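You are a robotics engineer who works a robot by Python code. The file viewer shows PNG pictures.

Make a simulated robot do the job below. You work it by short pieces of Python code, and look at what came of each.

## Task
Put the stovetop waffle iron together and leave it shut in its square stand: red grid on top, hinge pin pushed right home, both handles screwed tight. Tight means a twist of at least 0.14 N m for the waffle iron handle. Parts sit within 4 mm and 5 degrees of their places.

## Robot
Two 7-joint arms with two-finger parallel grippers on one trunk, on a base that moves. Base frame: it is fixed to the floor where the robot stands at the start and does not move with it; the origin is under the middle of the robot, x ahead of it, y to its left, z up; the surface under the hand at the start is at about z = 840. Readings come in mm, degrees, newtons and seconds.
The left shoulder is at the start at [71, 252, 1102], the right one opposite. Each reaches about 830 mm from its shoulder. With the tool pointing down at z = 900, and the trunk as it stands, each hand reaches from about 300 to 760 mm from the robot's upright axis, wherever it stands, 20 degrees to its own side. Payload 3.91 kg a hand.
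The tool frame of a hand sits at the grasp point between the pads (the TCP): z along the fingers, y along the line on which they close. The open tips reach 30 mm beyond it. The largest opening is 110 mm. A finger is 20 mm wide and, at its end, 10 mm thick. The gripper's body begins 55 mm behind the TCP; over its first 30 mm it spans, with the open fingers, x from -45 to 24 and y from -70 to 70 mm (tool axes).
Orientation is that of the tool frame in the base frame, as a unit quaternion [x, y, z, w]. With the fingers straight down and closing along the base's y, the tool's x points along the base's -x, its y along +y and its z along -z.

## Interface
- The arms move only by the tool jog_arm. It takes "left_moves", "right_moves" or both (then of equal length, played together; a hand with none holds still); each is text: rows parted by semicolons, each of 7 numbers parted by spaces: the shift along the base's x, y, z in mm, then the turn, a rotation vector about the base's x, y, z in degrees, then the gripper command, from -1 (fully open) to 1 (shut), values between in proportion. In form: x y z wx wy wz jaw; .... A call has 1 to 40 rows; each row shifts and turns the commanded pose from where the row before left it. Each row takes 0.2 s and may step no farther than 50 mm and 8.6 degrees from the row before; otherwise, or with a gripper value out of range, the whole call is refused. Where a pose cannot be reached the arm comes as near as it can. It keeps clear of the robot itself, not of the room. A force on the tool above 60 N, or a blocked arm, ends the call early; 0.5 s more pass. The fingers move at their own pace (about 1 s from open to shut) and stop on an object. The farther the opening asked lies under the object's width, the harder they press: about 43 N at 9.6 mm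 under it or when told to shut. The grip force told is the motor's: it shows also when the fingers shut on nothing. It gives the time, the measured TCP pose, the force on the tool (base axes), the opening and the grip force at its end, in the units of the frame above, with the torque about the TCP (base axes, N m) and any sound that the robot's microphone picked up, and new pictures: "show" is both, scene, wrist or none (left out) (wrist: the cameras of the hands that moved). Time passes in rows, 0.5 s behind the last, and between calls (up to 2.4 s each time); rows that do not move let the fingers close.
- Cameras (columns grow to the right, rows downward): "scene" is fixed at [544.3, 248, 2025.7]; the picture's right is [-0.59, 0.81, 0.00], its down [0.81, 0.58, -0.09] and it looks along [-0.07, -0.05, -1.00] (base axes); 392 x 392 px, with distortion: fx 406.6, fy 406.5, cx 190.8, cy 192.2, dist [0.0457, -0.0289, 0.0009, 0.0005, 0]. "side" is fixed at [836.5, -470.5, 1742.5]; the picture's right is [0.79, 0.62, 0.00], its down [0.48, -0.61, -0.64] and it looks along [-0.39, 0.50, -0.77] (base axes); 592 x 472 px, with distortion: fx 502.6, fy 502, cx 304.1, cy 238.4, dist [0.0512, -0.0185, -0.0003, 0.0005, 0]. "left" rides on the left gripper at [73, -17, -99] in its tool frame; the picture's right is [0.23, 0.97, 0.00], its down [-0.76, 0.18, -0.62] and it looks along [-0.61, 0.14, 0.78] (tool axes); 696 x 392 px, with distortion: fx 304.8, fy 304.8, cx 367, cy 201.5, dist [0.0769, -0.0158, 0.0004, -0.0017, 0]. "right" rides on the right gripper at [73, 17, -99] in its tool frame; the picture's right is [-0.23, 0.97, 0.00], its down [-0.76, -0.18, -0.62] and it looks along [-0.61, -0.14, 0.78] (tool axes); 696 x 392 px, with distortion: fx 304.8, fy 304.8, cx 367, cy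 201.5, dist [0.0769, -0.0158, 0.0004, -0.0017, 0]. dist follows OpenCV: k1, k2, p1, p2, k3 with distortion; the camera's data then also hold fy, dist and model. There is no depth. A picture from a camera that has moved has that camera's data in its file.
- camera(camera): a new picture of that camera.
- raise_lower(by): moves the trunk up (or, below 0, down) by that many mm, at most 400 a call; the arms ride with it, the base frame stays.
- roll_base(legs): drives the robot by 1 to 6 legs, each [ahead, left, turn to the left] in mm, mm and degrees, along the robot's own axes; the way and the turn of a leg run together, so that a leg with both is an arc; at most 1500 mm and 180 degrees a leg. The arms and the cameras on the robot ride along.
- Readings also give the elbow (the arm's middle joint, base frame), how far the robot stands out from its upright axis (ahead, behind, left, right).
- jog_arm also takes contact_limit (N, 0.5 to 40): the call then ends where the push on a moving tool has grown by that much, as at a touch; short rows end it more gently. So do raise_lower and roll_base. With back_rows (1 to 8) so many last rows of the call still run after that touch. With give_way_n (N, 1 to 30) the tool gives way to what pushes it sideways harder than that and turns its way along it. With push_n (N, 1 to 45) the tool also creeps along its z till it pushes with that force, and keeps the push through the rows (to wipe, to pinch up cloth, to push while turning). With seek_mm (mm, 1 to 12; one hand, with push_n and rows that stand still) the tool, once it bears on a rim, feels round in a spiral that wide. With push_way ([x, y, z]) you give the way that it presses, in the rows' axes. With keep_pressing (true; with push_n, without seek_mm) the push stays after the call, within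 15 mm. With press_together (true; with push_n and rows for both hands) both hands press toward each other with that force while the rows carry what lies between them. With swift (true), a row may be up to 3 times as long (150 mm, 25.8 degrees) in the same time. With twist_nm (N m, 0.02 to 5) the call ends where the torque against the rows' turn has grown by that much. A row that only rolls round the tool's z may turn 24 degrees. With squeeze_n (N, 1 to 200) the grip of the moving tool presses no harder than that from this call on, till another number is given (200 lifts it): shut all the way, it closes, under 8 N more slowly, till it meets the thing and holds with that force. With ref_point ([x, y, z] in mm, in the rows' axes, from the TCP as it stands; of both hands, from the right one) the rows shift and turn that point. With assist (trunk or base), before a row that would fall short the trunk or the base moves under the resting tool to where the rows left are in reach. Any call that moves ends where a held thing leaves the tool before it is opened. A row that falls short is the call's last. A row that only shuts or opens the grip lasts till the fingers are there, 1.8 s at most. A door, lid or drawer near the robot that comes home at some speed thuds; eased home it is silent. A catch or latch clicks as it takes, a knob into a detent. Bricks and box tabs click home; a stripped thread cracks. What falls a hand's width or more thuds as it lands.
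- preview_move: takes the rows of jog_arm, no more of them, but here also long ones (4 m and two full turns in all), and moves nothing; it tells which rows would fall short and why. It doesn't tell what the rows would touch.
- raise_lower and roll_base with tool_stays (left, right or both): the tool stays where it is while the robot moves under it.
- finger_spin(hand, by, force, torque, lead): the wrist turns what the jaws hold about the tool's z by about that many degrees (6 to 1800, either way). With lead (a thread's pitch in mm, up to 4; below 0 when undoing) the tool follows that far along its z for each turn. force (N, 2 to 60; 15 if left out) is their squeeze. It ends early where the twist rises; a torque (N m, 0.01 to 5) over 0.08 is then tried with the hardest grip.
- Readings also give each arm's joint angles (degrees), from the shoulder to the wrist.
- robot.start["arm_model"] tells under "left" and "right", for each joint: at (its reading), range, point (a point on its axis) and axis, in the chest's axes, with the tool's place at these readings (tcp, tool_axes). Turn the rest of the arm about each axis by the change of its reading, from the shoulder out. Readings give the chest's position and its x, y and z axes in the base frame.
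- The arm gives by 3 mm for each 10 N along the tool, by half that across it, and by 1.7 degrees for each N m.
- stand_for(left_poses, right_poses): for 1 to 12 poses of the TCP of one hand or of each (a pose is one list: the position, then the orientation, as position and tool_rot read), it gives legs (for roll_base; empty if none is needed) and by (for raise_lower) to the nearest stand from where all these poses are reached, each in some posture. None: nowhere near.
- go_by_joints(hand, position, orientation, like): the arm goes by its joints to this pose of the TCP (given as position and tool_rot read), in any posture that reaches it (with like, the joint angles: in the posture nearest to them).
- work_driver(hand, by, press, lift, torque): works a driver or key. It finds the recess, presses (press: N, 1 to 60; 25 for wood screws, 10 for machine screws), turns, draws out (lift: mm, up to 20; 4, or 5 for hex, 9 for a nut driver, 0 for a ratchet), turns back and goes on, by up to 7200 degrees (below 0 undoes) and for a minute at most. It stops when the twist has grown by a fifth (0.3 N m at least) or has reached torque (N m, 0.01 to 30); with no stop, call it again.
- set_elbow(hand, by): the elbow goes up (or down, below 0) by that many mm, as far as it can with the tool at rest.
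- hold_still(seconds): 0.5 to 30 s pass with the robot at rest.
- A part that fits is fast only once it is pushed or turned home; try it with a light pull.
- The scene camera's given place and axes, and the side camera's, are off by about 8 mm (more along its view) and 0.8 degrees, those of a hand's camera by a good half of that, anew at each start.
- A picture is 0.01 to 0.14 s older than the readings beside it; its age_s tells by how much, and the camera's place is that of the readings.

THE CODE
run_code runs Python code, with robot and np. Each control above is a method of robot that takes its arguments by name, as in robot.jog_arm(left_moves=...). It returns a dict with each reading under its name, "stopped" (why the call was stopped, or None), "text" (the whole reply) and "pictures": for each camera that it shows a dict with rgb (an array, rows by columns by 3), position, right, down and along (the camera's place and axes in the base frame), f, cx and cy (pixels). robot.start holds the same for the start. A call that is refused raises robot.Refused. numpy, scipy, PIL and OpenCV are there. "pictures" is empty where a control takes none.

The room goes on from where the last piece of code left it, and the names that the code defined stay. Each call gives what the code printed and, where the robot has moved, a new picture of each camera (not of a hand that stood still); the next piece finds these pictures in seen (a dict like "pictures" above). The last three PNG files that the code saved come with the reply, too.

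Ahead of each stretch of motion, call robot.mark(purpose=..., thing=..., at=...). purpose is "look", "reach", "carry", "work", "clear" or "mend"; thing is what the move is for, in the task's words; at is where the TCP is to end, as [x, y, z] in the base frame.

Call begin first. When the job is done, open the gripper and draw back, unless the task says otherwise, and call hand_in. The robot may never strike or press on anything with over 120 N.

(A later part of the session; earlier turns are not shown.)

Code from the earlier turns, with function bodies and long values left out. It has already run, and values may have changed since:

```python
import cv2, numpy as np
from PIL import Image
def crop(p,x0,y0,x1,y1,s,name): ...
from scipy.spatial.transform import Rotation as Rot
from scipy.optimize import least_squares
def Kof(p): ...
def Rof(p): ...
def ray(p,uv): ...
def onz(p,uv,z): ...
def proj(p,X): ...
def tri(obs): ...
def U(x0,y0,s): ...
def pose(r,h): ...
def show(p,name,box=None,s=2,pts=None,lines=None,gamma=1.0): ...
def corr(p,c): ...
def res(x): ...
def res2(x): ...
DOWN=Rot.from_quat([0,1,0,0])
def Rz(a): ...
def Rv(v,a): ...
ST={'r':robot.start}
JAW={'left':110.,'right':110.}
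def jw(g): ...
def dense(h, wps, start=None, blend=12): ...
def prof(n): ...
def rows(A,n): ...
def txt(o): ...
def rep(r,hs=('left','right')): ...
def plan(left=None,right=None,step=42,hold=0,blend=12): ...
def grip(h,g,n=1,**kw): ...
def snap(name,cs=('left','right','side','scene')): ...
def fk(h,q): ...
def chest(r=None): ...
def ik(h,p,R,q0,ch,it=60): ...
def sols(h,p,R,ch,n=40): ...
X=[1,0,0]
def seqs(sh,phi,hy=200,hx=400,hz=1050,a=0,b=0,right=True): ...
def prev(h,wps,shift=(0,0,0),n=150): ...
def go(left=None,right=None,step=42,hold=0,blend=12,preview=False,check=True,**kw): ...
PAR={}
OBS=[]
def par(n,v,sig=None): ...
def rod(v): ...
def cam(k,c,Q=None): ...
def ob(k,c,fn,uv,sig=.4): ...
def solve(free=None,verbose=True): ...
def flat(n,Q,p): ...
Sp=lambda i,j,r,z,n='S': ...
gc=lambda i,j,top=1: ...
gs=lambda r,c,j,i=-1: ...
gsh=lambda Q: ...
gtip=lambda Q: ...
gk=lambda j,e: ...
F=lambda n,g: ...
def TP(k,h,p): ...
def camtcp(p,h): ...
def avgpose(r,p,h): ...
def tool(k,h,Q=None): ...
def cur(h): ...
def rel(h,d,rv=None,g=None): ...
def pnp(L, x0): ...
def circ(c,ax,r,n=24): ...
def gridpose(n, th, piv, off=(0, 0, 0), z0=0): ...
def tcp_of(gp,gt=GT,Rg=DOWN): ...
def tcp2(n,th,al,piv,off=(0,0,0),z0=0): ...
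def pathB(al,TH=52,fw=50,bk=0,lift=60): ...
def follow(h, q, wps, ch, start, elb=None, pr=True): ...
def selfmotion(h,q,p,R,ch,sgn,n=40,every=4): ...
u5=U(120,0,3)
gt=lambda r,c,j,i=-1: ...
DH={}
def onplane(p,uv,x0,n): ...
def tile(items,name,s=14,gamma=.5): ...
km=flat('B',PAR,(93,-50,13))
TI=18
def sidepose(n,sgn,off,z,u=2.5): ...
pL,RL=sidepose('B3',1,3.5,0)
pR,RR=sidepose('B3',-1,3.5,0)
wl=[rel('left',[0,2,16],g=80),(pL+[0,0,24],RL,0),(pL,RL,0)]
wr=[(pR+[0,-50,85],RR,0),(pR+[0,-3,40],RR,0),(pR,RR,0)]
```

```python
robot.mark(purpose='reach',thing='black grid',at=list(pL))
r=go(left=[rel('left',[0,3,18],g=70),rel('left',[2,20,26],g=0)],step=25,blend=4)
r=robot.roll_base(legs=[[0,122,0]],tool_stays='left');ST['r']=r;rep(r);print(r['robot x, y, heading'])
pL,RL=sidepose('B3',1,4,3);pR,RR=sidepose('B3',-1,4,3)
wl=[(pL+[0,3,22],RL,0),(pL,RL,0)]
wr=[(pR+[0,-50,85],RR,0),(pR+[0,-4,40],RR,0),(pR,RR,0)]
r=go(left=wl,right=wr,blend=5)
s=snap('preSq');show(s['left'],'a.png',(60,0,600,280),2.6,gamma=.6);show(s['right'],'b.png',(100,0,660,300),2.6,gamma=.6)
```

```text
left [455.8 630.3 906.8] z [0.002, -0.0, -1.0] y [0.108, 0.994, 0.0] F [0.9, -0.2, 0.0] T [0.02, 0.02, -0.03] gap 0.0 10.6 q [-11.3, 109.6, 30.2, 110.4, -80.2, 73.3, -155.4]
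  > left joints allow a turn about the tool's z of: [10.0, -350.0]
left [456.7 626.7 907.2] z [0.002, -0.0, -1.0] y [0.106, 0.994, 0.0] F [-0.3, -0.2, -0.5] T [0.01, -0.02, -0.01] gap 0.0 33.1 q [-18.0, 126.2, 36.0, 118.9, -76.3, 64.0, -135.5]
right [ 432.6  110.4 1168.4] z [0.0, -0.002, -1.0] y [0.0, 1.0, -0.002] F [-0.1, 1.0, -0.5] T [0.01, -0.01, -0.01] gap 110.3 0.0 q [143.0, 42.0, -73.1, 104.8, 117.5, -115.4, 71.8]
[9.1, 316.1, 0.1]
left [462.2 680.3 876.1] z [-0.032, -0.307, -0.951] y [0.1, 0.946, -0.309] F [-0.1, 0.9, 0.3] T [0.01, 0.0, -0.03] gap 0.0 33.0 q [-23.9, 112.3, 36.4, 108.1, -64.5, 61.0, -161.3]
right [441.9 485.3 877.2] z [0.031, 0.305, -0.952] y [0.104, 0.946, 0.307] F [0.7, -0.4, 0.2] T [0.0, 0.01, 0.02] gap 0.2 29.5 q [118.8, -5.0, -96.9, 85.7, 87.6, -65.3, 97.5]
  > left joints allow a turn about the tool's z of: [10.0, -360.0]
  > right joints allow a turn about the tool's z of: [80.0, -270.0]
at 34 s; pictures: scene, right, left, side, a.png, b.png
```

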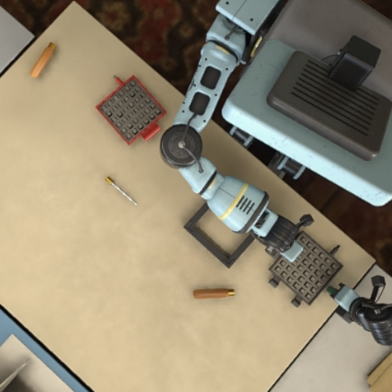

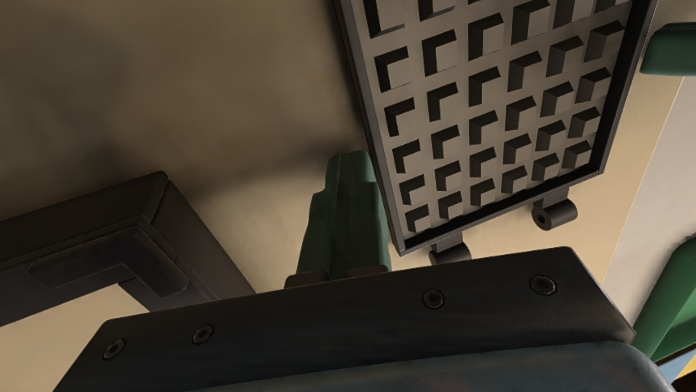

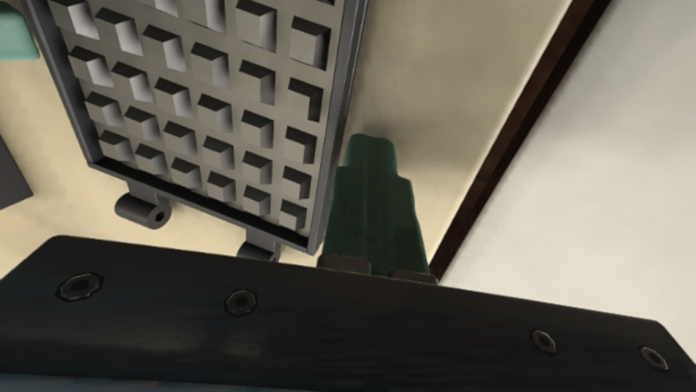

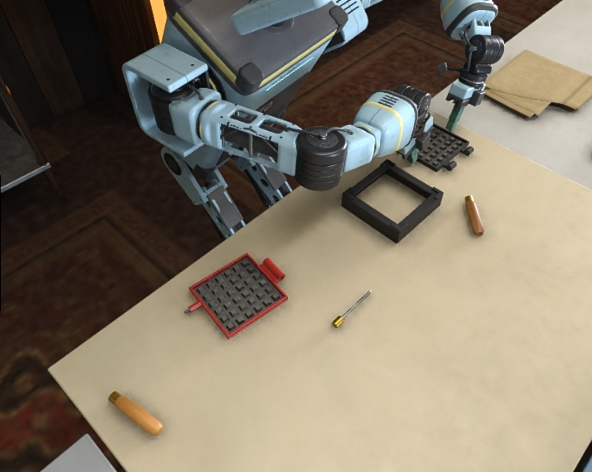

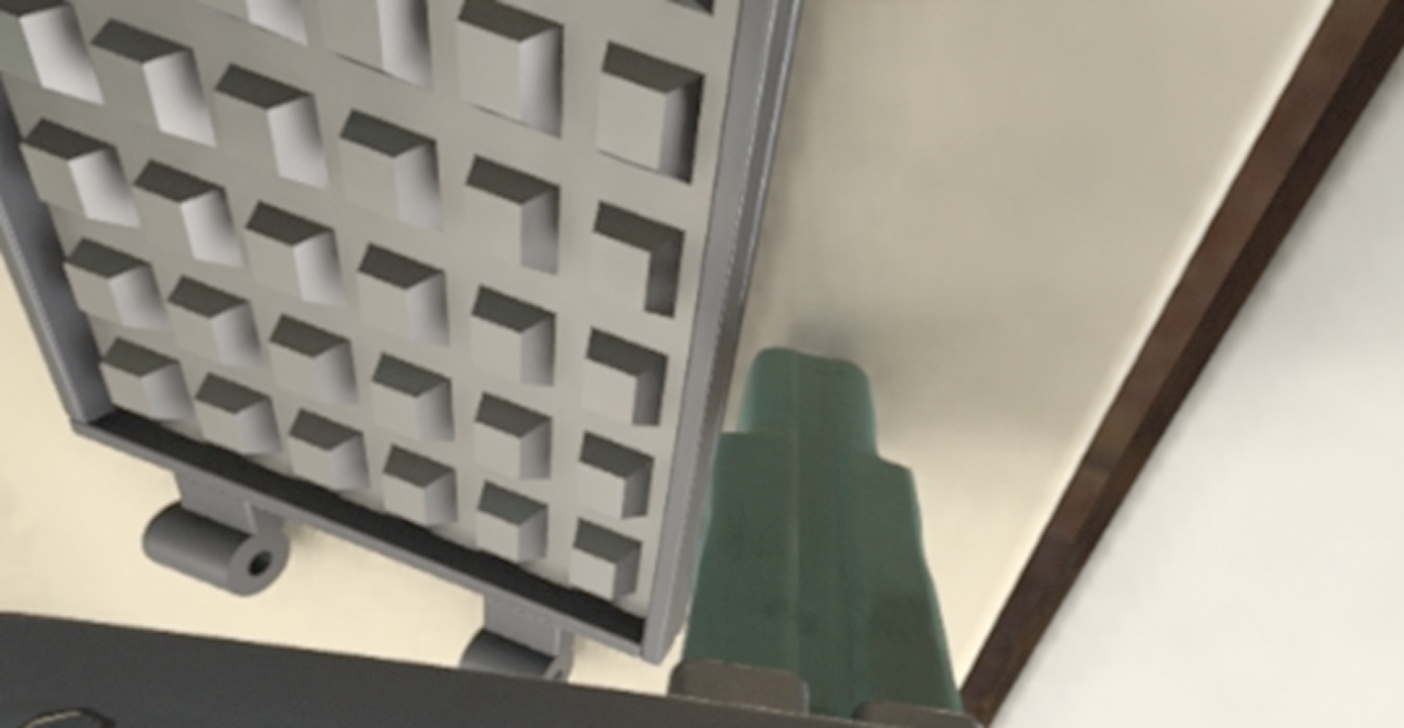

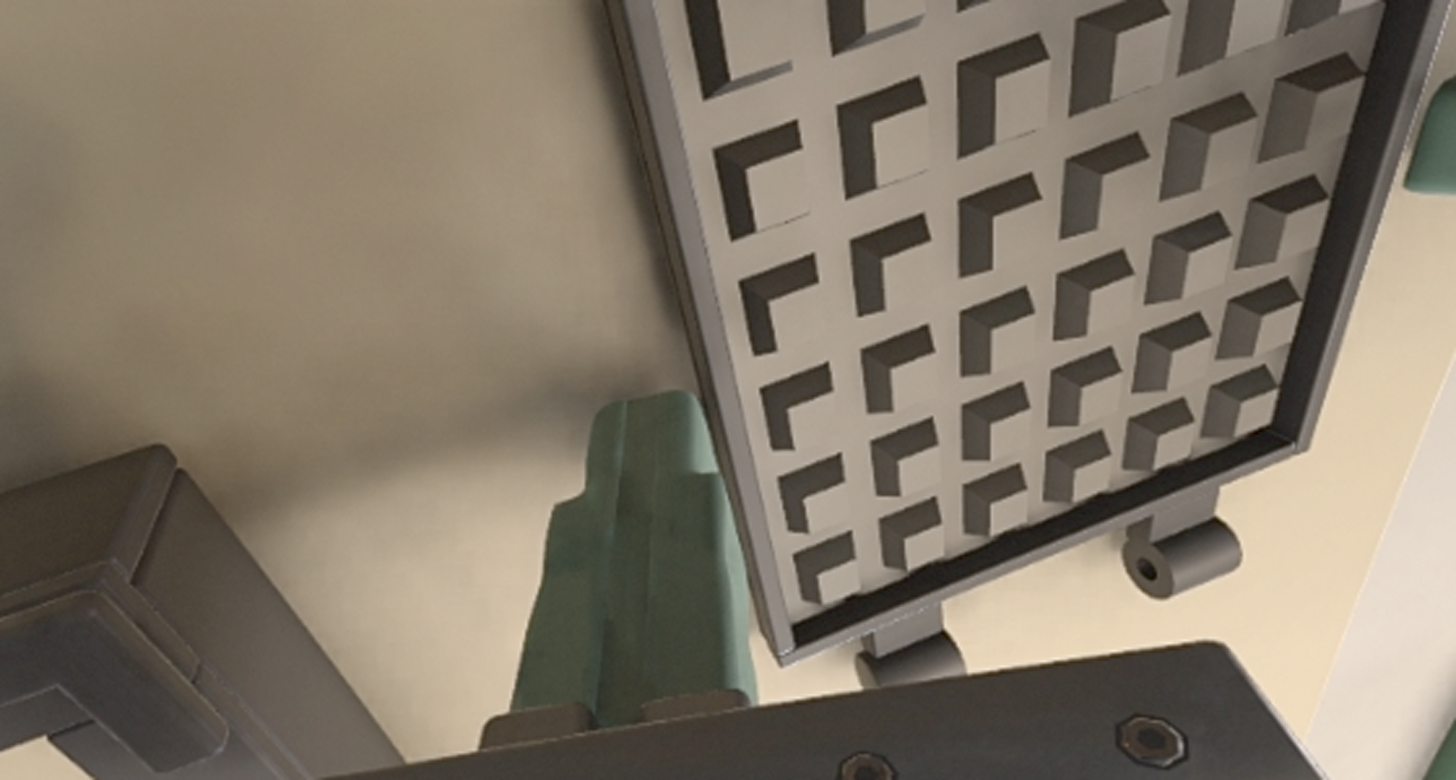

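```python
ur=U(100,0,2.6);ul=U(60,0,2.6)
def studs(k,c,n,u_,D):
    for (r_,c_),(A_,B_) in D.items():
        ob(k,c,F(n,gs(r_,c_,-1)),u_(*A_));ob(k,c,F(n,gs(r_,c_,1)),u_(*B_))
studs('preSq','right','B3',ur,{(5,0):((793,555),(853,532)),(4,0):((778,478),(842,454)),(3,0):((760,389),(831,363)),(2,0):((738,282),(815,254)),(1,0):((713,150),(798,120)),(1,1):((836,106),(920,76)),(1,2):((957,62),(1040,33)),(2,2):((958,200),(1032,172)),(2,4):((1170,119),(1243,92)),(2,5):((1275,79),(1345,53)),(3,5):((1249,199),(1315,175)),(5,5):((1210,386),(1267,365)),(5,3):((1046,451),(1103,430))})
studs('preSq','left','B3',ul,{(5,5):((580,519),(641,542)),(4,5):((586,432),(653,458)),(3,5):((593,328),(667,357)),(2,5):((601,201),(685,232)),(1,5):((610,41),(704,76)),(2,4):((474,155),(558,186)),(2,2):((231,64),(314,95)),(2,1):((110,19),(192,50)),(3,0):((43,119),(117,147)),(5,0):((118,337),(179,362))})
for fn,uv in [(F('B3',gc(1,-1)),(783,667)),(F('B3',gc(1,1)),(1307,451)),(F('B3',gk(1,2)),(1146,569)),(Sp(-1,1,0,None),(166,442)),(Sp(-1,1,4,2),(59,688)),(Sp(-1,1,3,1),(45,735))]: ob('preSq','right',fn,ur(*uv),.6)
for fn,uv in [(F('B3',gc(1,-1)),(72,429)),(F('B3',gc(1,1)),(658,664)),(F('B3',gk(-1,2)),(259,565))]: ob('preSq','left',fn,ul(*uv),.6)
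ob('preSq','left',Sp(1,1,0,None),(33.5,196.5),.6)
ob('preSq','left',TP('preSq','left',(10,0,30)),ul(798,353),1.);ob('preSq','right',TP('preSq','right',(10,0,30)),ur(629,401),1.)
for k_,uv in list(DH.items())[::3]: ob('preH','left',F('B3',gs(*k_)),u5(*uv))
solve(verbose=['c_l','c_r','f_l','f_r','zt','S','B3','R','sdim','gdim','stem','kn','v_preSq','p_'])
for h in ('left','right'):
    t,R=tool('preSq',h);print(h,Rz(-PAR['B3'][2]).apply(t+R@[0,0,30]-flat('B3',PAR,(0,0,0))))
```

```text
cost 205.6 n 719
c_left [0.21, -0.76, 10.81, 0.36, -0.23, 0.35] +- [0.28 0.28 0.5  0.09 0.09 0.09]
f_left [-0.001] +- [0.]
c_right [5.37, -5.35, -3.26, 0.16, 0.81, 0.35] +- [0.51 0.47 0.74 0.14 0.14 0.12]
f_right [-0.002] +- [0.]
zt [839.31] +- [0.57]
S [483.26, 327.53, -6.58] +- [0.51 0.53 0.13]
R [366.53, -94.79, 76.67] +- [1.21 1.22 0.33]
sdim [85.12, 37.11, 43.17, 65.01, 75.32, 84.84] +- [0.22 0.62 0.67 0.37 0.45 0.27]
gdim [74.32, 12.61, 4.73, 22.35, 7.52] +- [0.17 0.38 0.36 0.05 0.02]
stem [29.84, 6.88, 26.02, 11.82] +- [0.22 0.99 0.38 0.29]
kn [93.75, 13.27, 29.94, 51.97] +- [0.35 0.51 0.2  0.5 ]
p_H1f [622.24, 455.41, 852.77] +- [1.09 0.74 1.02]
p_H1e [695.08, 363.73, 850.94] +- [1.3  1.3  1.79]
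p_Ptip [583.2, 85.55, 842.81] +- [1.3  1.2  2.23]
p_Phead [570.94, -32.58, 848.78] +- [1.28 1.21 1.56]
p_H2e [454.75, -388.6, 847.66] +- [1.77 2.06 2.01]
p_T+ [315.03, 731.71, 838.59] +- [0.66 1.05 1.24]
B3 [449.43, 581.76, -6.28] +- [0.39 0.32 0.11]
v_preSq_right [0.5, -0.24, 0.32, 0.02, 0.01, -0.06] +- [0.44 0.4  0.5  0.1  0.11 0.11]
v_preSq_left [0.09, -0.33, -0.27, -0.07, 0.07, -0.02] +- [0.36 0.4  0.33 0.09 0.1  0.07]
  outlier 219 gripK left [511.33  10.33] [ 0.16 -1.31]
  outlier 286 preSq left [366.62 135.46] [5.67 0.39]
  outlier 287 preSq right [341.62 153.92] [ 4.58 -1.77]
left [ 1.99 89.56  8.13]
right [  3.19 -87.51  10.02]
at 34 s; pictures: none, as the robot has not moved
```

```python
del OBS[286:288]
vv=Rz(PAR['B3'][2]).apply([0,1,0])
r=go(left=[rel('left',-4.5*vv+[0,0,-3.7])],right=[rel('right',2.5*vv+[-.7,0,-5.4])],step=3)
robot.mark(purpose='carry',thing='black grid',at=[494,420,910])
def mid(): return list(map(float,(cur('left')[0]-cur('right')[0])/2+[0,0,-26]))
def still(n): return txt([[0]*6+[1]]*n)
r=robot.jog_arm(left_moves=still(4),right_moves=still(4),push_n=22,press_together=True,ref_point=mid());ST['r']=r;rep(r);print(r['text'].splitlines()[-3:])
s=snap('sq');show(s['left'],'a.png',(60,0,600,280),2.6,gamma=.6);show(s['right'],'b.png',(100,0,660,300),2.6,gamma=.6)
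```

```text
left [461.8 675.1 871.8] z [-0.032, -0.307, -0.951] y [0.1, 0.946, -0.309] F [0.5, -0.7, 0.0] T [0.0, 0.0, -0.02] gap 0.0 33.0 q [-24.6, 112.9, 36.3, 108.5, -64.6, 59.9, -160.7]
right [443.7 487.3 870.7] z [0.03, 0.309, -0.951] y [0.102, 0.945, 0.31] F [-0.7, 0.2, 0.1] T [-0.01, 0.01, 0.0] gap 0.2 29.8 q [118.2, -5.4, -97.2, 85.2, 87.1, -65.0, 97.5]
  > left joints allow a turn about the tool's z of: [10.0, -360.0]
  > right joints allow a turn about the tool's z of: [70.0, -270.0]
left [461.8 670.7 872.8] z [-0.029, -0.29, -0.957] y [0.097, 0.952, -0.291] F [0.7, 20.6, 2.7] T [0.48, 0.0, -0.01] gap 0.0 33.1 q [-24.2, 113.7, 36.0, 109.4, -65.8, 59.5, -158.6]
right [444.1 490.8 873.3] z [0.029, 0.288, -0.957] y [0.103, 0.952, 0.289] F [-2.2, -20.1, 3.2] T [-0.46, 0.09, 0.02] gap 0.2 29.3 q [118.2, -6.8, -97.1, 83.0, 87.8, -66.4, 96.6]
['stands out: [508.0, 302.0, 627.0, 313.0]', 'chest position: [63.8, 314.8, 1112.5]', 'chest axes: [[0.8701, -0.0009, -0.4929], [0.0011, 1.0, 0.0001], [0.4929, -0.0006, 0.8701]]']
at 36 s; pictures: scene, right, left, side, a.png, b.png
```

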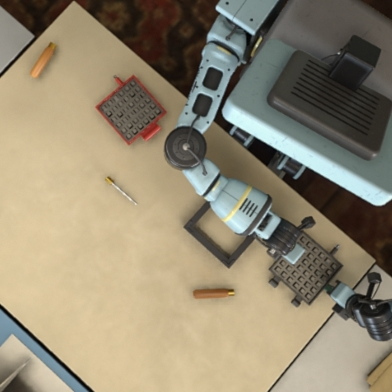

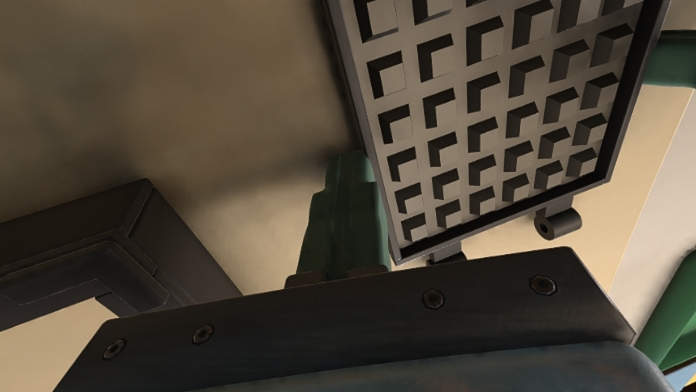

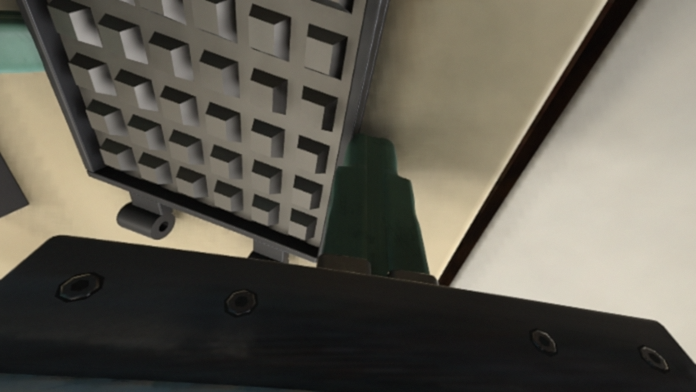

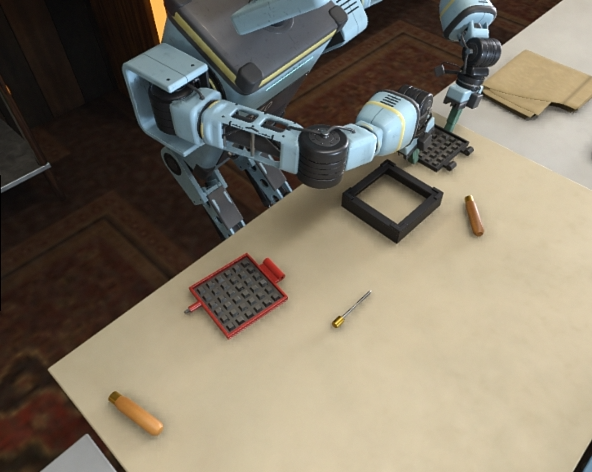

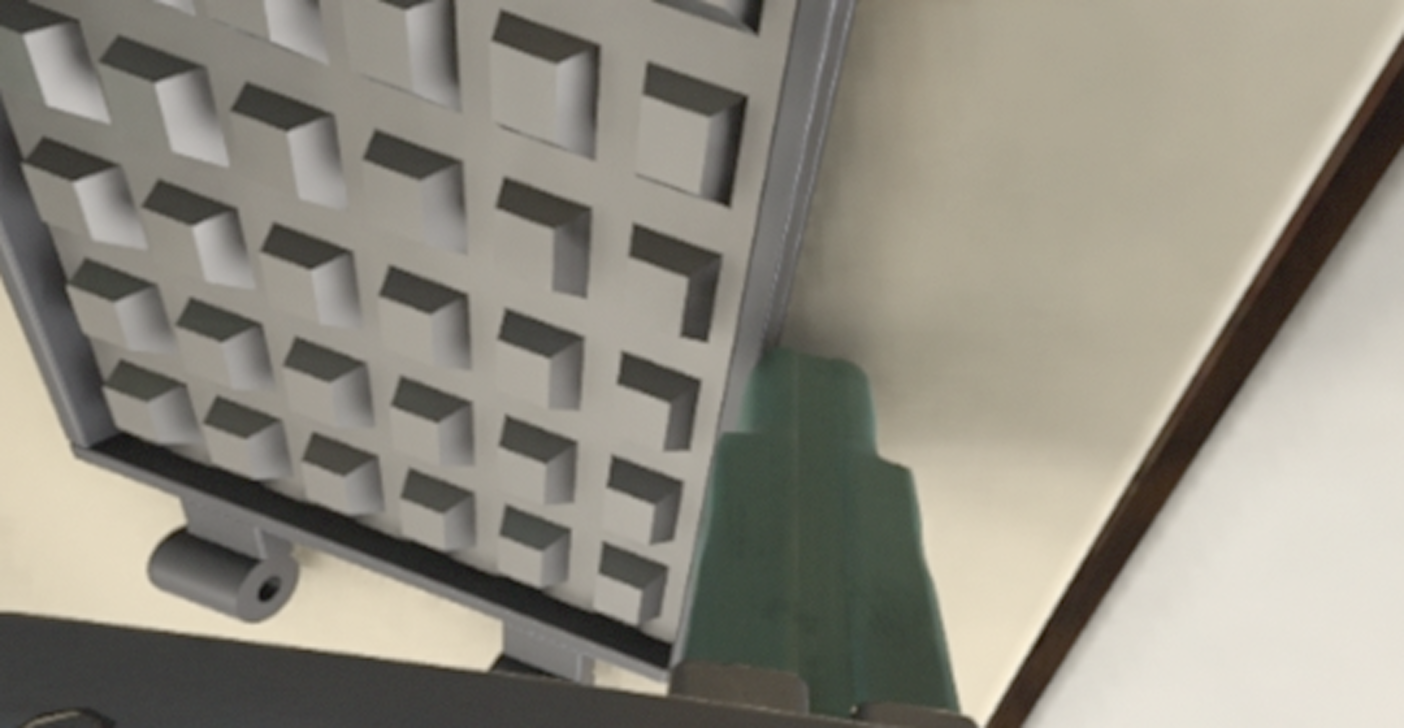

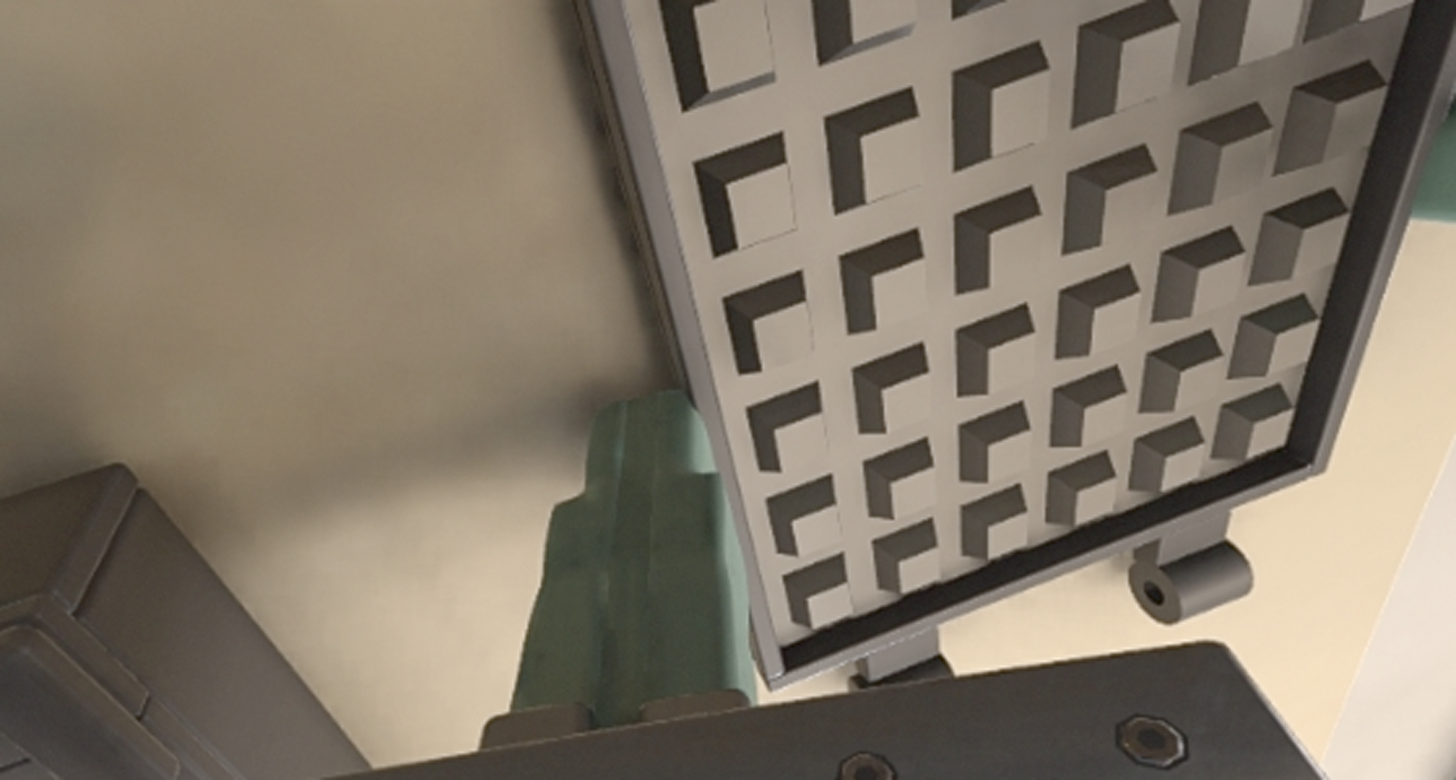

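```python
from scipy.ndimage import map_coordinates,gaussian_filter
def gray(p): return gaussian_filter(np.sqrt(p['rgb'].astype(float).mean(2)/255)*255,.6)
def freemask(p,c):
    im=p['rgb'].astype(int);m=((im[...,1]>im[...,0]+6)&(im[...,1]>=im[...,2]-3)).astype(np.uint8);m=cv2.morphologyEx(m,cv2.MORPH_OPEN,np.ones((3,3),np.uint8))
    if c=='left': cv2.fillPoly(m,[np.array([[0,240],[35,212],[320,250],[620,300],[696,350],[696,392],[0,392]])],1)
    if c=='right': cv2.fillPoly(m,[np.array([[40,392],[105,303],[350,262],[595,230],[665,312],[696,392]])],1)
    return cv2.dilate(m,np.ones((9,9),np.uint8))==0
def edgefit(views,segs,t,R,ws=(5,3,2,1.5),prior=None,thr=4):
    # segs: (A,B,D): edge from A to B, with D a point on its dark side
    A=np.array([s[0] for s in segs],float);B=np.array([s[1] for s in segs],float);D=np.array([s[2] for s in segs],float)
    M=[];Tn=[];Dk=[]
    for a,b,d in zip(A,B,D):
        n=max(2,int(np.linalg.norm(b-a)/3))
        for f in np.linspace(.2,.8,n) if n<6 else np.linspace(.06,.94,n): M.append(a+(b-a)*f);Tn.append((b-a)/np.linalg.norm(b-a));Dk.append((d-(a+b)/2)/np.linalg.norm(d-(a+b)/2))
    M,Tn,Dk=map(np.array,(M,Tn,Dk));V=[(p,gray(p),freemask(p,c)) for p,c in views];t0,R0=np.array(t),np.array(R);x=np.zeros(6)
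    for w in ws:
        t=t0+x[:3];R=rod(x[3:])@R0;E=[]
        for p,G,K in V:
            q=proj(p,t+M@R.T);tn=proj(p,t+(M+Tn)@R.T)-q;n=np.c_[-tn[:,1],tn[:,0]];n/=np.linalg.norm(n,axis=1)[:,None]
            n*=-np.sign(((proj(p,t+(M+Dk)@R.T)-q)*n).sum(1))[:,None]
            ok=(q[:,0]>w+2)&(q[:,0]<G.shape[1]-w-3)&(q[:,1]>w+2)&(q[:,1]<G.shape[0]-w-3)&(((t+M@R.T-p['position'])@p['along'])>30)
            ok[ok]&=K[q[ok,1].astype(int),q[ok,0].astype(int)]
            i=np.where(ok)[0];s=np.arange(-w,w+.01,.1);f=lambda d:map_coordinates(G,[q[i,1,None]+n[i,1,None]*(s+d),q[i,0,None]+n[i,0,None]*(s+d)],order=1)
            g=(f(.8)-f(-.8))/1.6;j=g.argmax(1);k=(g.max(1)>thr)&(j>0)&(j<len(s)-1)
            E.append((p,M[i[k]],q[i[k]]+n[i[k]]*s[j[k]][:,None],n[i[k]]))
        def res(x):
            R=rod(x[3:])@R0;return np.concatenate([((proj(p,t0+x[:3]+m@R.T)-q)*n).sum(1) for p,m,q,n in E if len(m)]+[x/np.array(prior if prior is not None else [30]*6)])
        s_=least_squares(res,x,loss='cauchy',f_scale=max(.4,w/4));x=s_.x
    print('  edges',[len(e[1]) for e in E],'median',np.median(np.abs(s_.fun)).round(2))
    return t0+x[:3],rod(x[3:])@R0
def studsegs():
    S_=[]
    for r_ in range(6):
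        for c_ in range(6):
            P4=np.array([gs(r_,c_,-1)(PAR),gs(r_,c_,1)(PAR),gt(r_,c_,1)(PAR),gt(r_,c_,-1)(PAR)])
            for i in range(4): S_.append((P4[i],P4[(i+1)%4],P4.mean(0)))
    return S_
eul=lambda R:Rot.from_matrix(R).as_euler('ZYX',degrees=True)
def views(k,cs=('left','right')): return [(cam(k,c),c) for c in cs]
t,R=edgefit(views('sq'),studsegs(),flat('B3',PAR,(0,0,0)),Rz(PAR['B3'][2]).as_matrix());print(t,eul(R))
def both(wps,step,hold=0,blend=10,push=22):
    A_=dense('left',[(np.array(w[0],float),w[1],0) for w in wps],start=(np.zeros(3),Rot.identity()),blend=blend);n=1
    while np.diff(prof(n)).max()*(len(A_)-1)/2>step: n+=1
    tx=txt(rows(A_,n)+[[0]*6+[1]]*hold);m=mid()
    pv=robot.preview_move(left_moves=tx,right_moves=tx)['text']
    if 'every row' not in pv: raise RuntimeError(pv)
    r=robot.jog_arm(left_moves=tx,right_moves=tx,push_n=push,press_together=True,ref_point=m);ST['r']=r;rep(r);return r
r=both([([0,0,16],None)],9)
s=snap('sq2');t,R=edgefit(views('sq2'),studsegs(),t+[0,0,14],R);print(t,eul(R))
```

```text
edges [295, 308] median 0.51
[448.93 581.8  840.83] [-6.1   0.65  0.06]
left [461.2 670.4 885.4] z [-0.032, -0.284, -0.958] y [0.096, 0.954, -0.286] F [2.9, 21.9, -2.3] T [0.58, -0.04, 0.0] gap 0.0 33.1 q [-22.1, 113.5, 36.2, 110.0, -65.4, 61.5, -157.7]
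right [444.6 491.3 883.8] z [0.029, 0.276, -0.961] y [0.109, 0.955, 0.277] F [-1.8, -21.4, -3.1] T [-0.62, 0.07, -0.01] gap 0.2 29.1 q [119.4, -7.0, -95.9, 82.9, 88.7, -68.1, 96.6]
  edges [298, 311] median 0.3
[449.67 581.42 852.5 ] [-5.97  0.38  0.33]
at 37 s; pictures: scene, right, left, side
```

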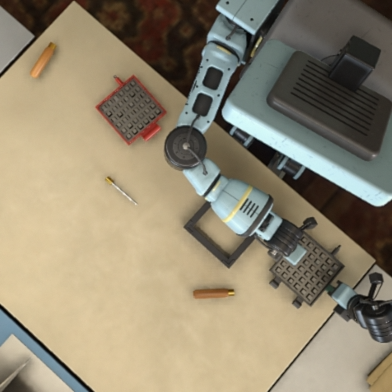

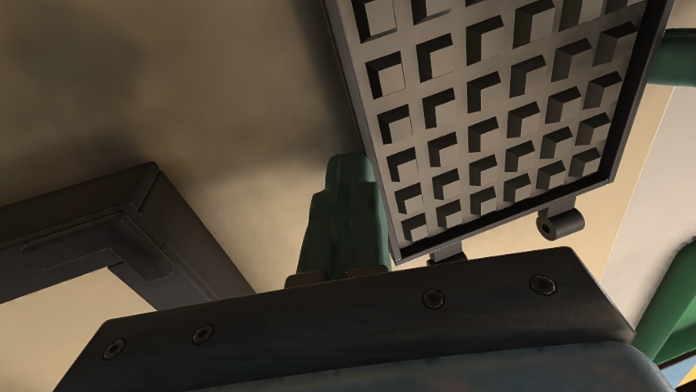

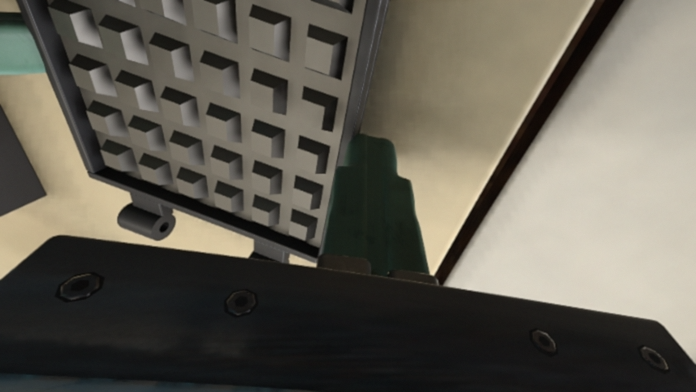

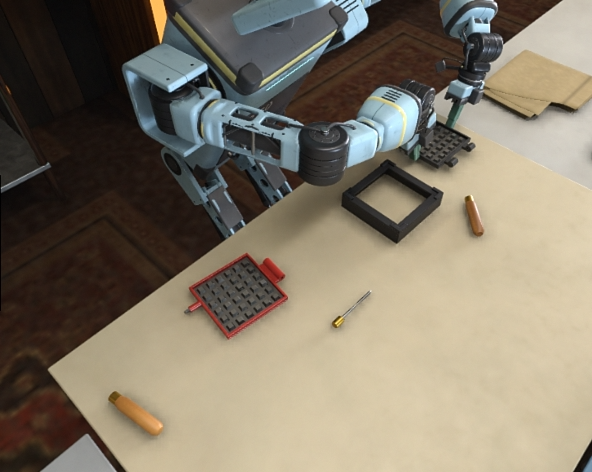

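```python
tgt=flat('S',PAR,(0,0,49));d=tgt-t;dR=Rz(PAR['S'][2]-eul(R)[0])
r=both([([3,-22,47],None),([d[0],d[1],47],dR),(d,dR)],26,blend=7)
s=snap('overS');t,R=edgefit(views('overS'),studsegs(),tgt,Rz(PAR['S'][2]).as_matrix(),ws=(7,5,3,2,1.5));print(t,eul(R))
def standlines(n='S'):
    a,h1,h2,b,c,o=PAR['sdim'];L=[]
    sq=lambda r,z:[(r,r,z),(r,-r,z),(-r,-r,z),(-r,r,z),(r,r,z)]
    L+=[sq(a,0),sq(a,h1)]
    for i in (-1,1):
        for j in (-1,1): L.append([(i*x,j*y,h2) for x,y in [(o,o),(o,55),(c,55),(c,c),(55,c),(55,o),(o,o)]])
    return [[flat(n,PAR,q) for q in l] for l in L]
show(cam('overS','left'),'a.png',(0,0,540,280),2.8,gamma=.55,lines=standlines());show(cam('overS','right'),'b.png',(200,0,696,300),3,gamma=.55,lines=standlines())
```

```text
left [492.7 389.7 927.1] z [-0.036, -0.297, -0.954] y [0.114, 0.947, -0.299] F [0.6, 3.1, 6.1] T [0.11, 0.07, -0.02] gap 0.0 33.4 q [-44.9, 147.9, 71.5, 105.7, -71.1, 61.5, -119.6]
right [478.4 262.5 921.6] z [0.038, 0.31, -0.95] y [0.111, 0.943, 0.313] F [0.6, 0.2, -0.7] T [-0.01, 0.0, 0.0] gap 0.2 29.9 q [118.5, 32.4, -88.8, 110.5, 91.1, -72.8, 84.6]
  edges [11, 22] median 0.32
[483.34 325.74 884.86] [-7.56  0.01  4.02]
at 40 s; pictures: scene, right, left, side, a.png, b.png
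```

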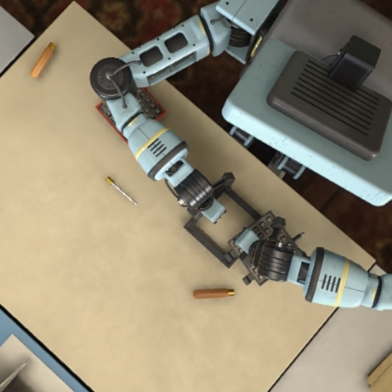

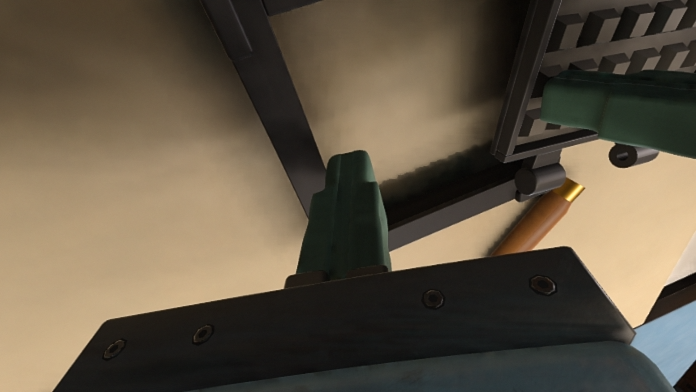

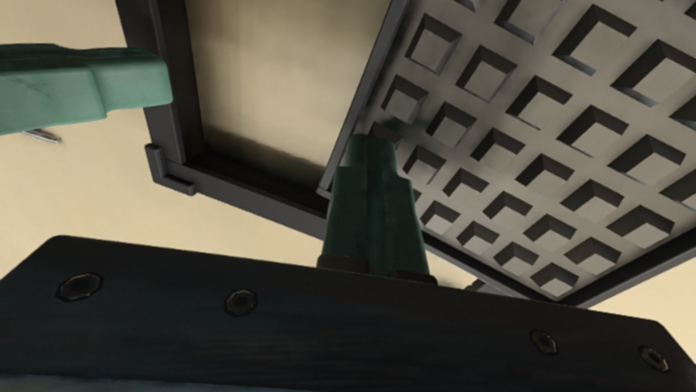

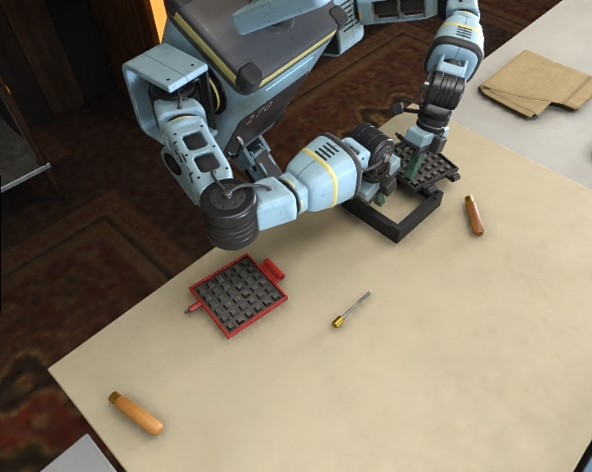

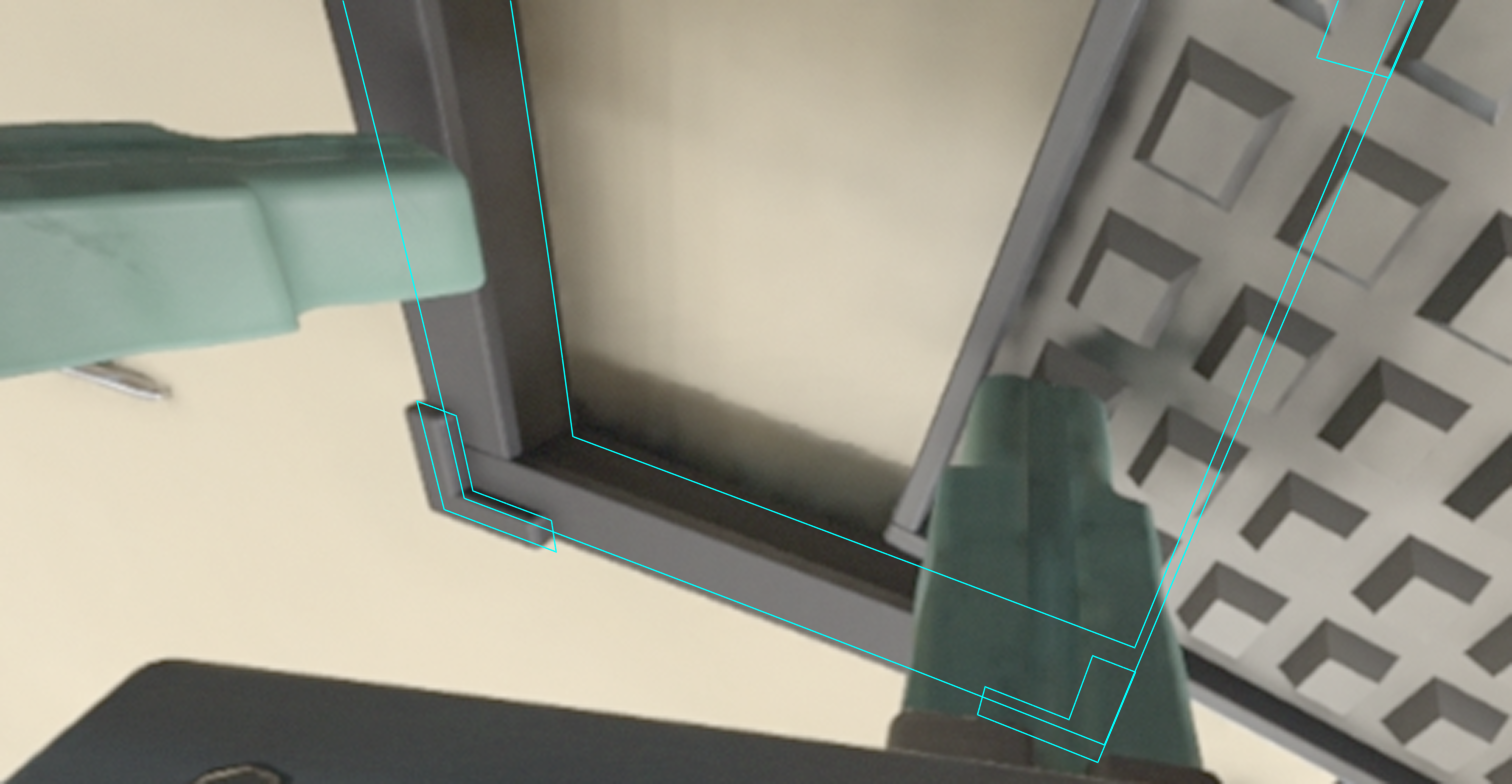

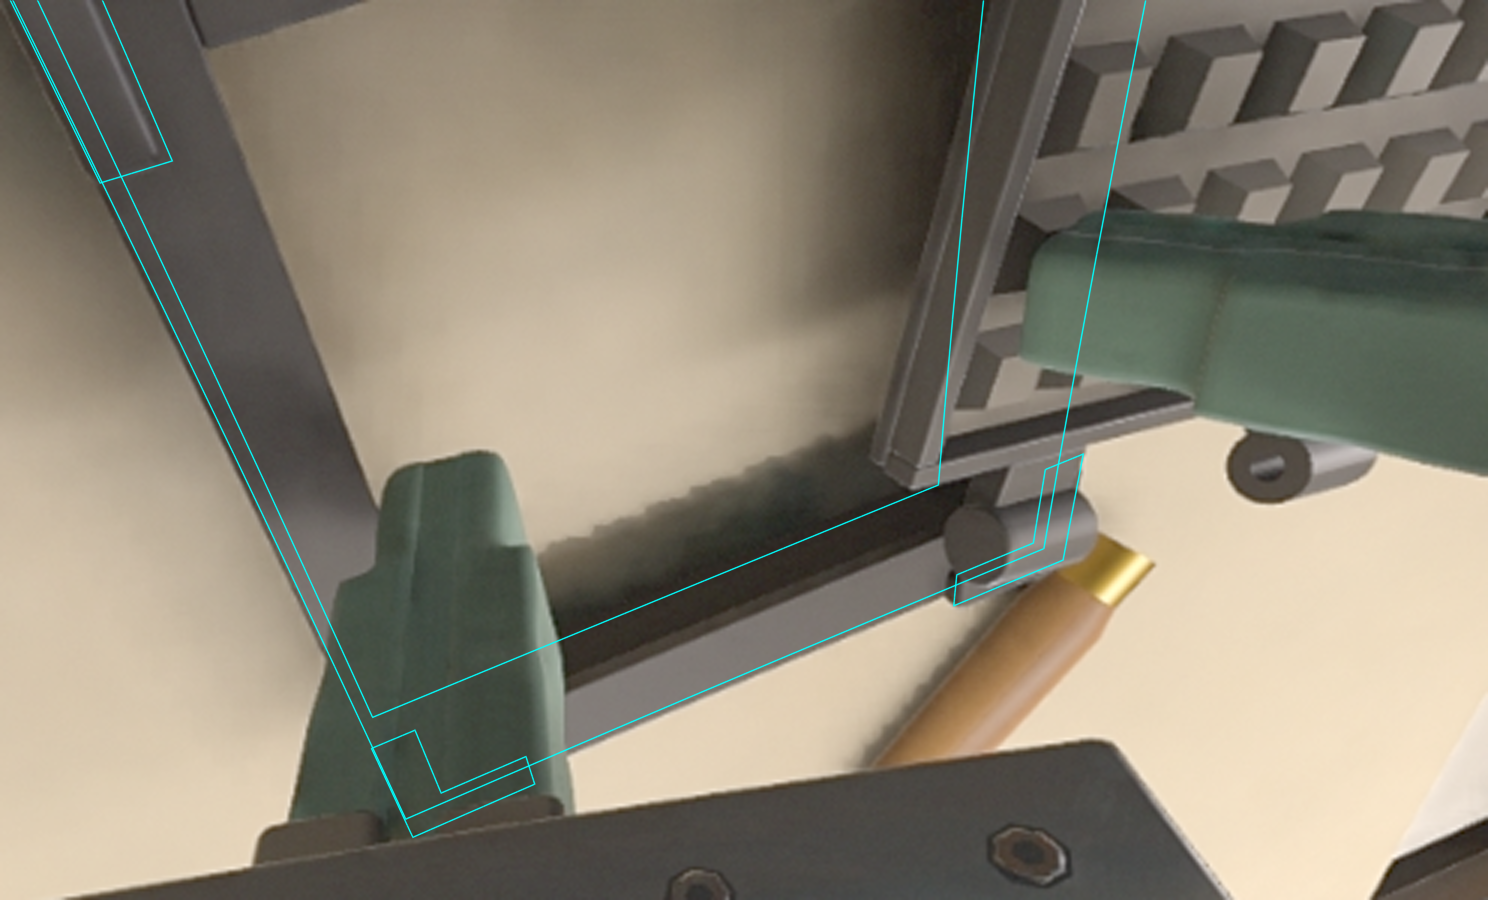

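```python
print(r['text'])
ul=U(0,0,2.8);ur=U(200,0,3);pl_,pr_=cam('overS','left'),cam('overS','right')
L=[(pl_,gs(r_,c_,-1)(PAR),ul(*uv)) for (r_,c_),uv in {(5,2):(1221,562),(4,2):(1295,470),(3,2):(1381,358),(2,2):(1500,211),(4,1):(1173,407),(3,1):(1250,285),(2,1):(1346,126),(4,0):(1050,340),(3,0):(1115,209),(2,0):(1190,38)}.items()]
L+=[(pl_,gc(1,-1)(PAR),ul(884,540)),(pr_,gc(1,-1)(PAR),ur(913,488)),(pr_,gk(1,2)(PAR),ur(1267,466)),(pr_,gk(-1,3)(PAR),ur(975,543))]
t,R=pnp(L,(np.array([480,440,880.]),np.eye(3)));print(t,eul(R))
t,R=edgefit(views('overS'),studsegs(),t,R,ws=(3,2,1.5));print(t,eul(R))
def inS(p,n='S'): return Rz(-PAR[n][2]).apply(np.array(p)-flat(n,PAR,(0,0,0)))
for nm,q in dict(com=(2.5,0,6),mm=(-74,-74,0),pm=(74,-74,0),mp=(-74,74,0),pp=(74,74,0),stem=(-87,30,6.5),k=(93.7,-40,13)).items(): print(nm,inS(t+R@q))
for h in ('left','right'):
    tt,RT=tool('overS',h);print(h,inS(tt+RT@[0,0,30]),R.T@(tt+RT@[0,0,30]-t))
show(s['side'],'a.png',(330,100,500,260),6,gamma=.55);show(s['scene'],'b.png',(170,165,340,315),6,gamma=.55)
```

```text
clock: 40.4
left_position: [492.7, 389.7, 927.1]
left_tool_rot: [0.059, 0.987, -0.151, -0.009]
left_ft_force: [0.6, 3.1, 6.1]
left_torque: [0.11, 0.07, -0.02]
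left_finger_gap: 0.0
left_grasp_force: 33.4
left_joint angles: [-44.9, 147.9, 71.5, 105.7, -71.1, 61.5, -119.6]
left_elbow: [369.0, 722.3, 1172.4]
right_position: [478.4, 262.5, 921.6]
right_tool_rot: [0.058, 0.986, 0.158, 0.01]
right_ft_force: [0.6, 0.2, -0.7]
right_torque: [-0.01, 0.0, 0.0]
right_finger_gap: 0.2
right_grasp_force: 29.9
right_joint angles: [118.5, 32.4, -88.8, 110.5, 91.1, -72.8, 84.6]
right_elbow: [377.4, -91.7, 1099.1]
left joints allow a turn about the tool's z of: [50.0, -290.0]
right joints allow a turn about the tool's z of: [80.0, -250.0]
trunk travel left (down, up): [-366.0, 149.0]
robot x, y, heading: [9.1, 316.0, 0.1]
stands out: [538.0, 302.0, 475.0, 466.0]
chest position: [64.3, 314.9, 1112.4]
chest axes: [[0.8699, -0.0011, -0.4933], [0.0012, 1.0, -0.0001], [0.4933, -0.0005, 0.8699]]
rms 0.7
[473.18 447.95 882.17] [-17.76   2.92  -2.65]
  edges [222, 75] median 0.29
[473.16 447.47 882.86] [-17.91   3.38  -2.18]
com [-20.95 117.66  49.39]
mm [-110.58   59.96   50.72]
pm [34.29 30.95 41.99]
mp [-81.86 205.04  45.1 ]
pp [ 63.   176.03  36.38]
stem [-102.7   164.62   54.02]
k [61.02 60.75 52.51]
left [ 1.9  53.82 59.52] [ 36.78 -58.53  15.96]
right [  2.64 -54.96  54.29] [  59.13 -164.82    8.  ]
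at 40 s; pictures: a.png, b.png
```

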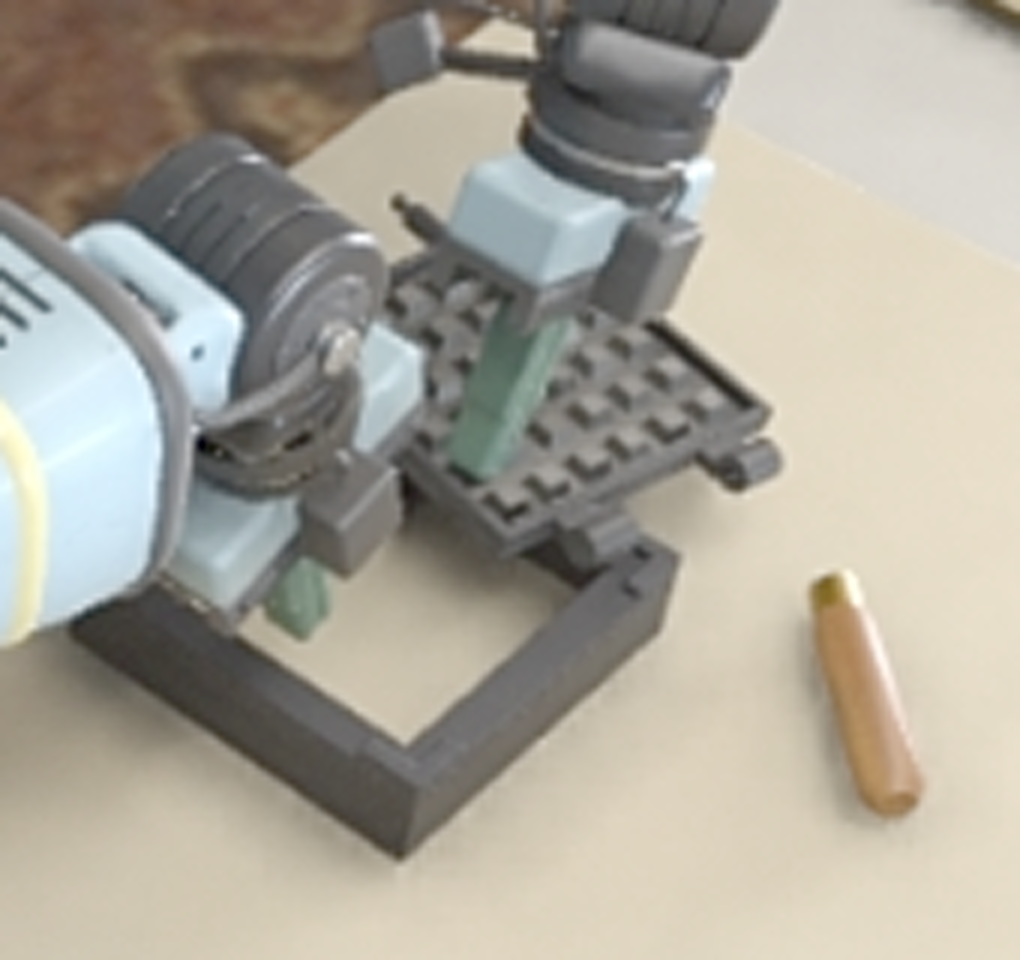

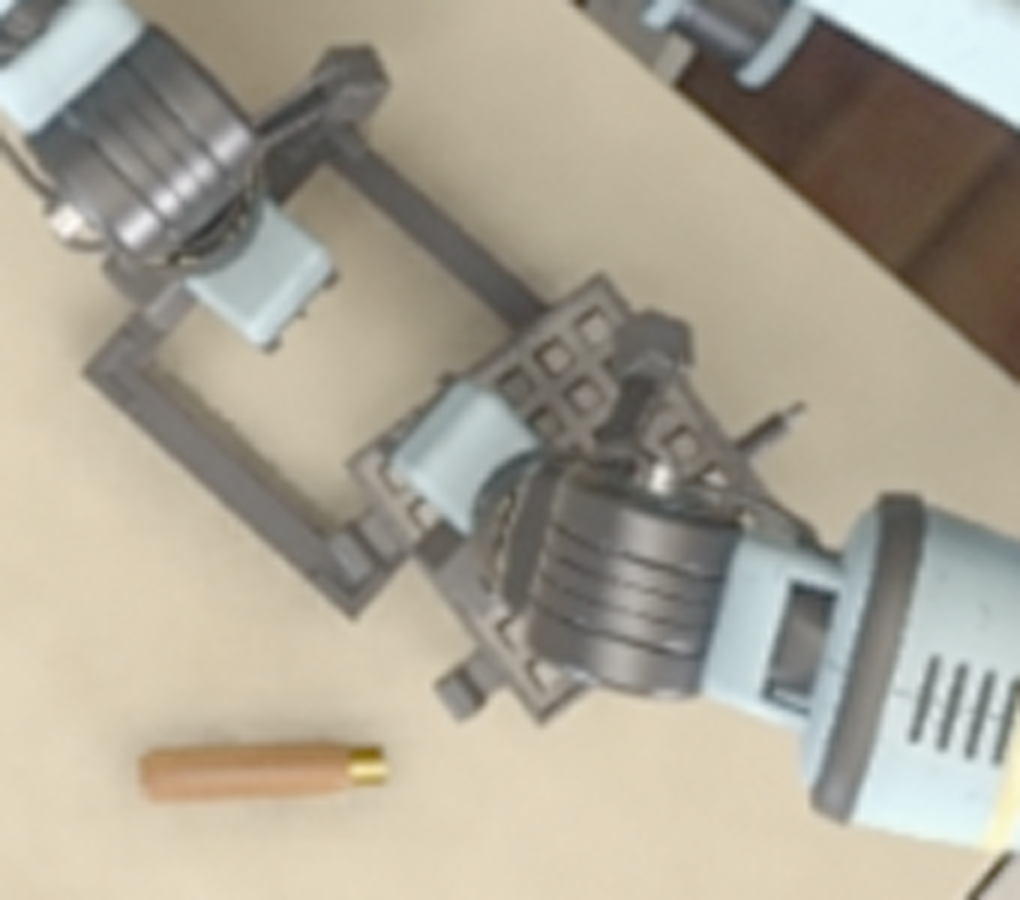

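```python
robot.mark(purpose='mend',thing='black grid',at=[500,540,875])
JAW['left']=JAW['right']=0
r=go(left=[rel('left',[0,3,17])],step=2.2,check=False)
r=go(left=[rel('left',[0,14,18]),rel('left',[8,140,5])],step=36,blend=5)
s=snap('lean');show(s['side'],'a.png',(330,100,500,260),6,gamma=.55);show(s['left'],'b.png',(0,0,540,280),2.8,gamma=.55);show(s['right'],'c.png',(200,0,696,300),3,gamma=.55)
```

```text
left [493.1 393.8 940.8] z [-0.036, -0.307, -0.951] y [0.112, 0.945, -0.309] F [-0.1, -0.4, 0.6] T [0.03, 0.03, 0.03] gap 0.0 33.1 q [-46.8, 146.3, 76.4, 105.9, -72.0, 65.3, -119.2]
  > left joints allow a turn about the tool's z of: [50.0, -290.0]
left [499.3 535.  945.1] z [-0.036, -0.306, -0.951] y [0.115, 0.944, -0.309] F [-0.6, 1.0, -0.8] T [0.03, -0.02, -0.03] gap 0.0 33.5 q [-46.0, 126.3, 75.9, 107.7, -69.6, 72.4, -136.8]
  > left joints allow a turn about the tool's z of: [30.0, -330.0]
at 46 s; pictures: scene, left, side, a.png, b.png, c.png
```

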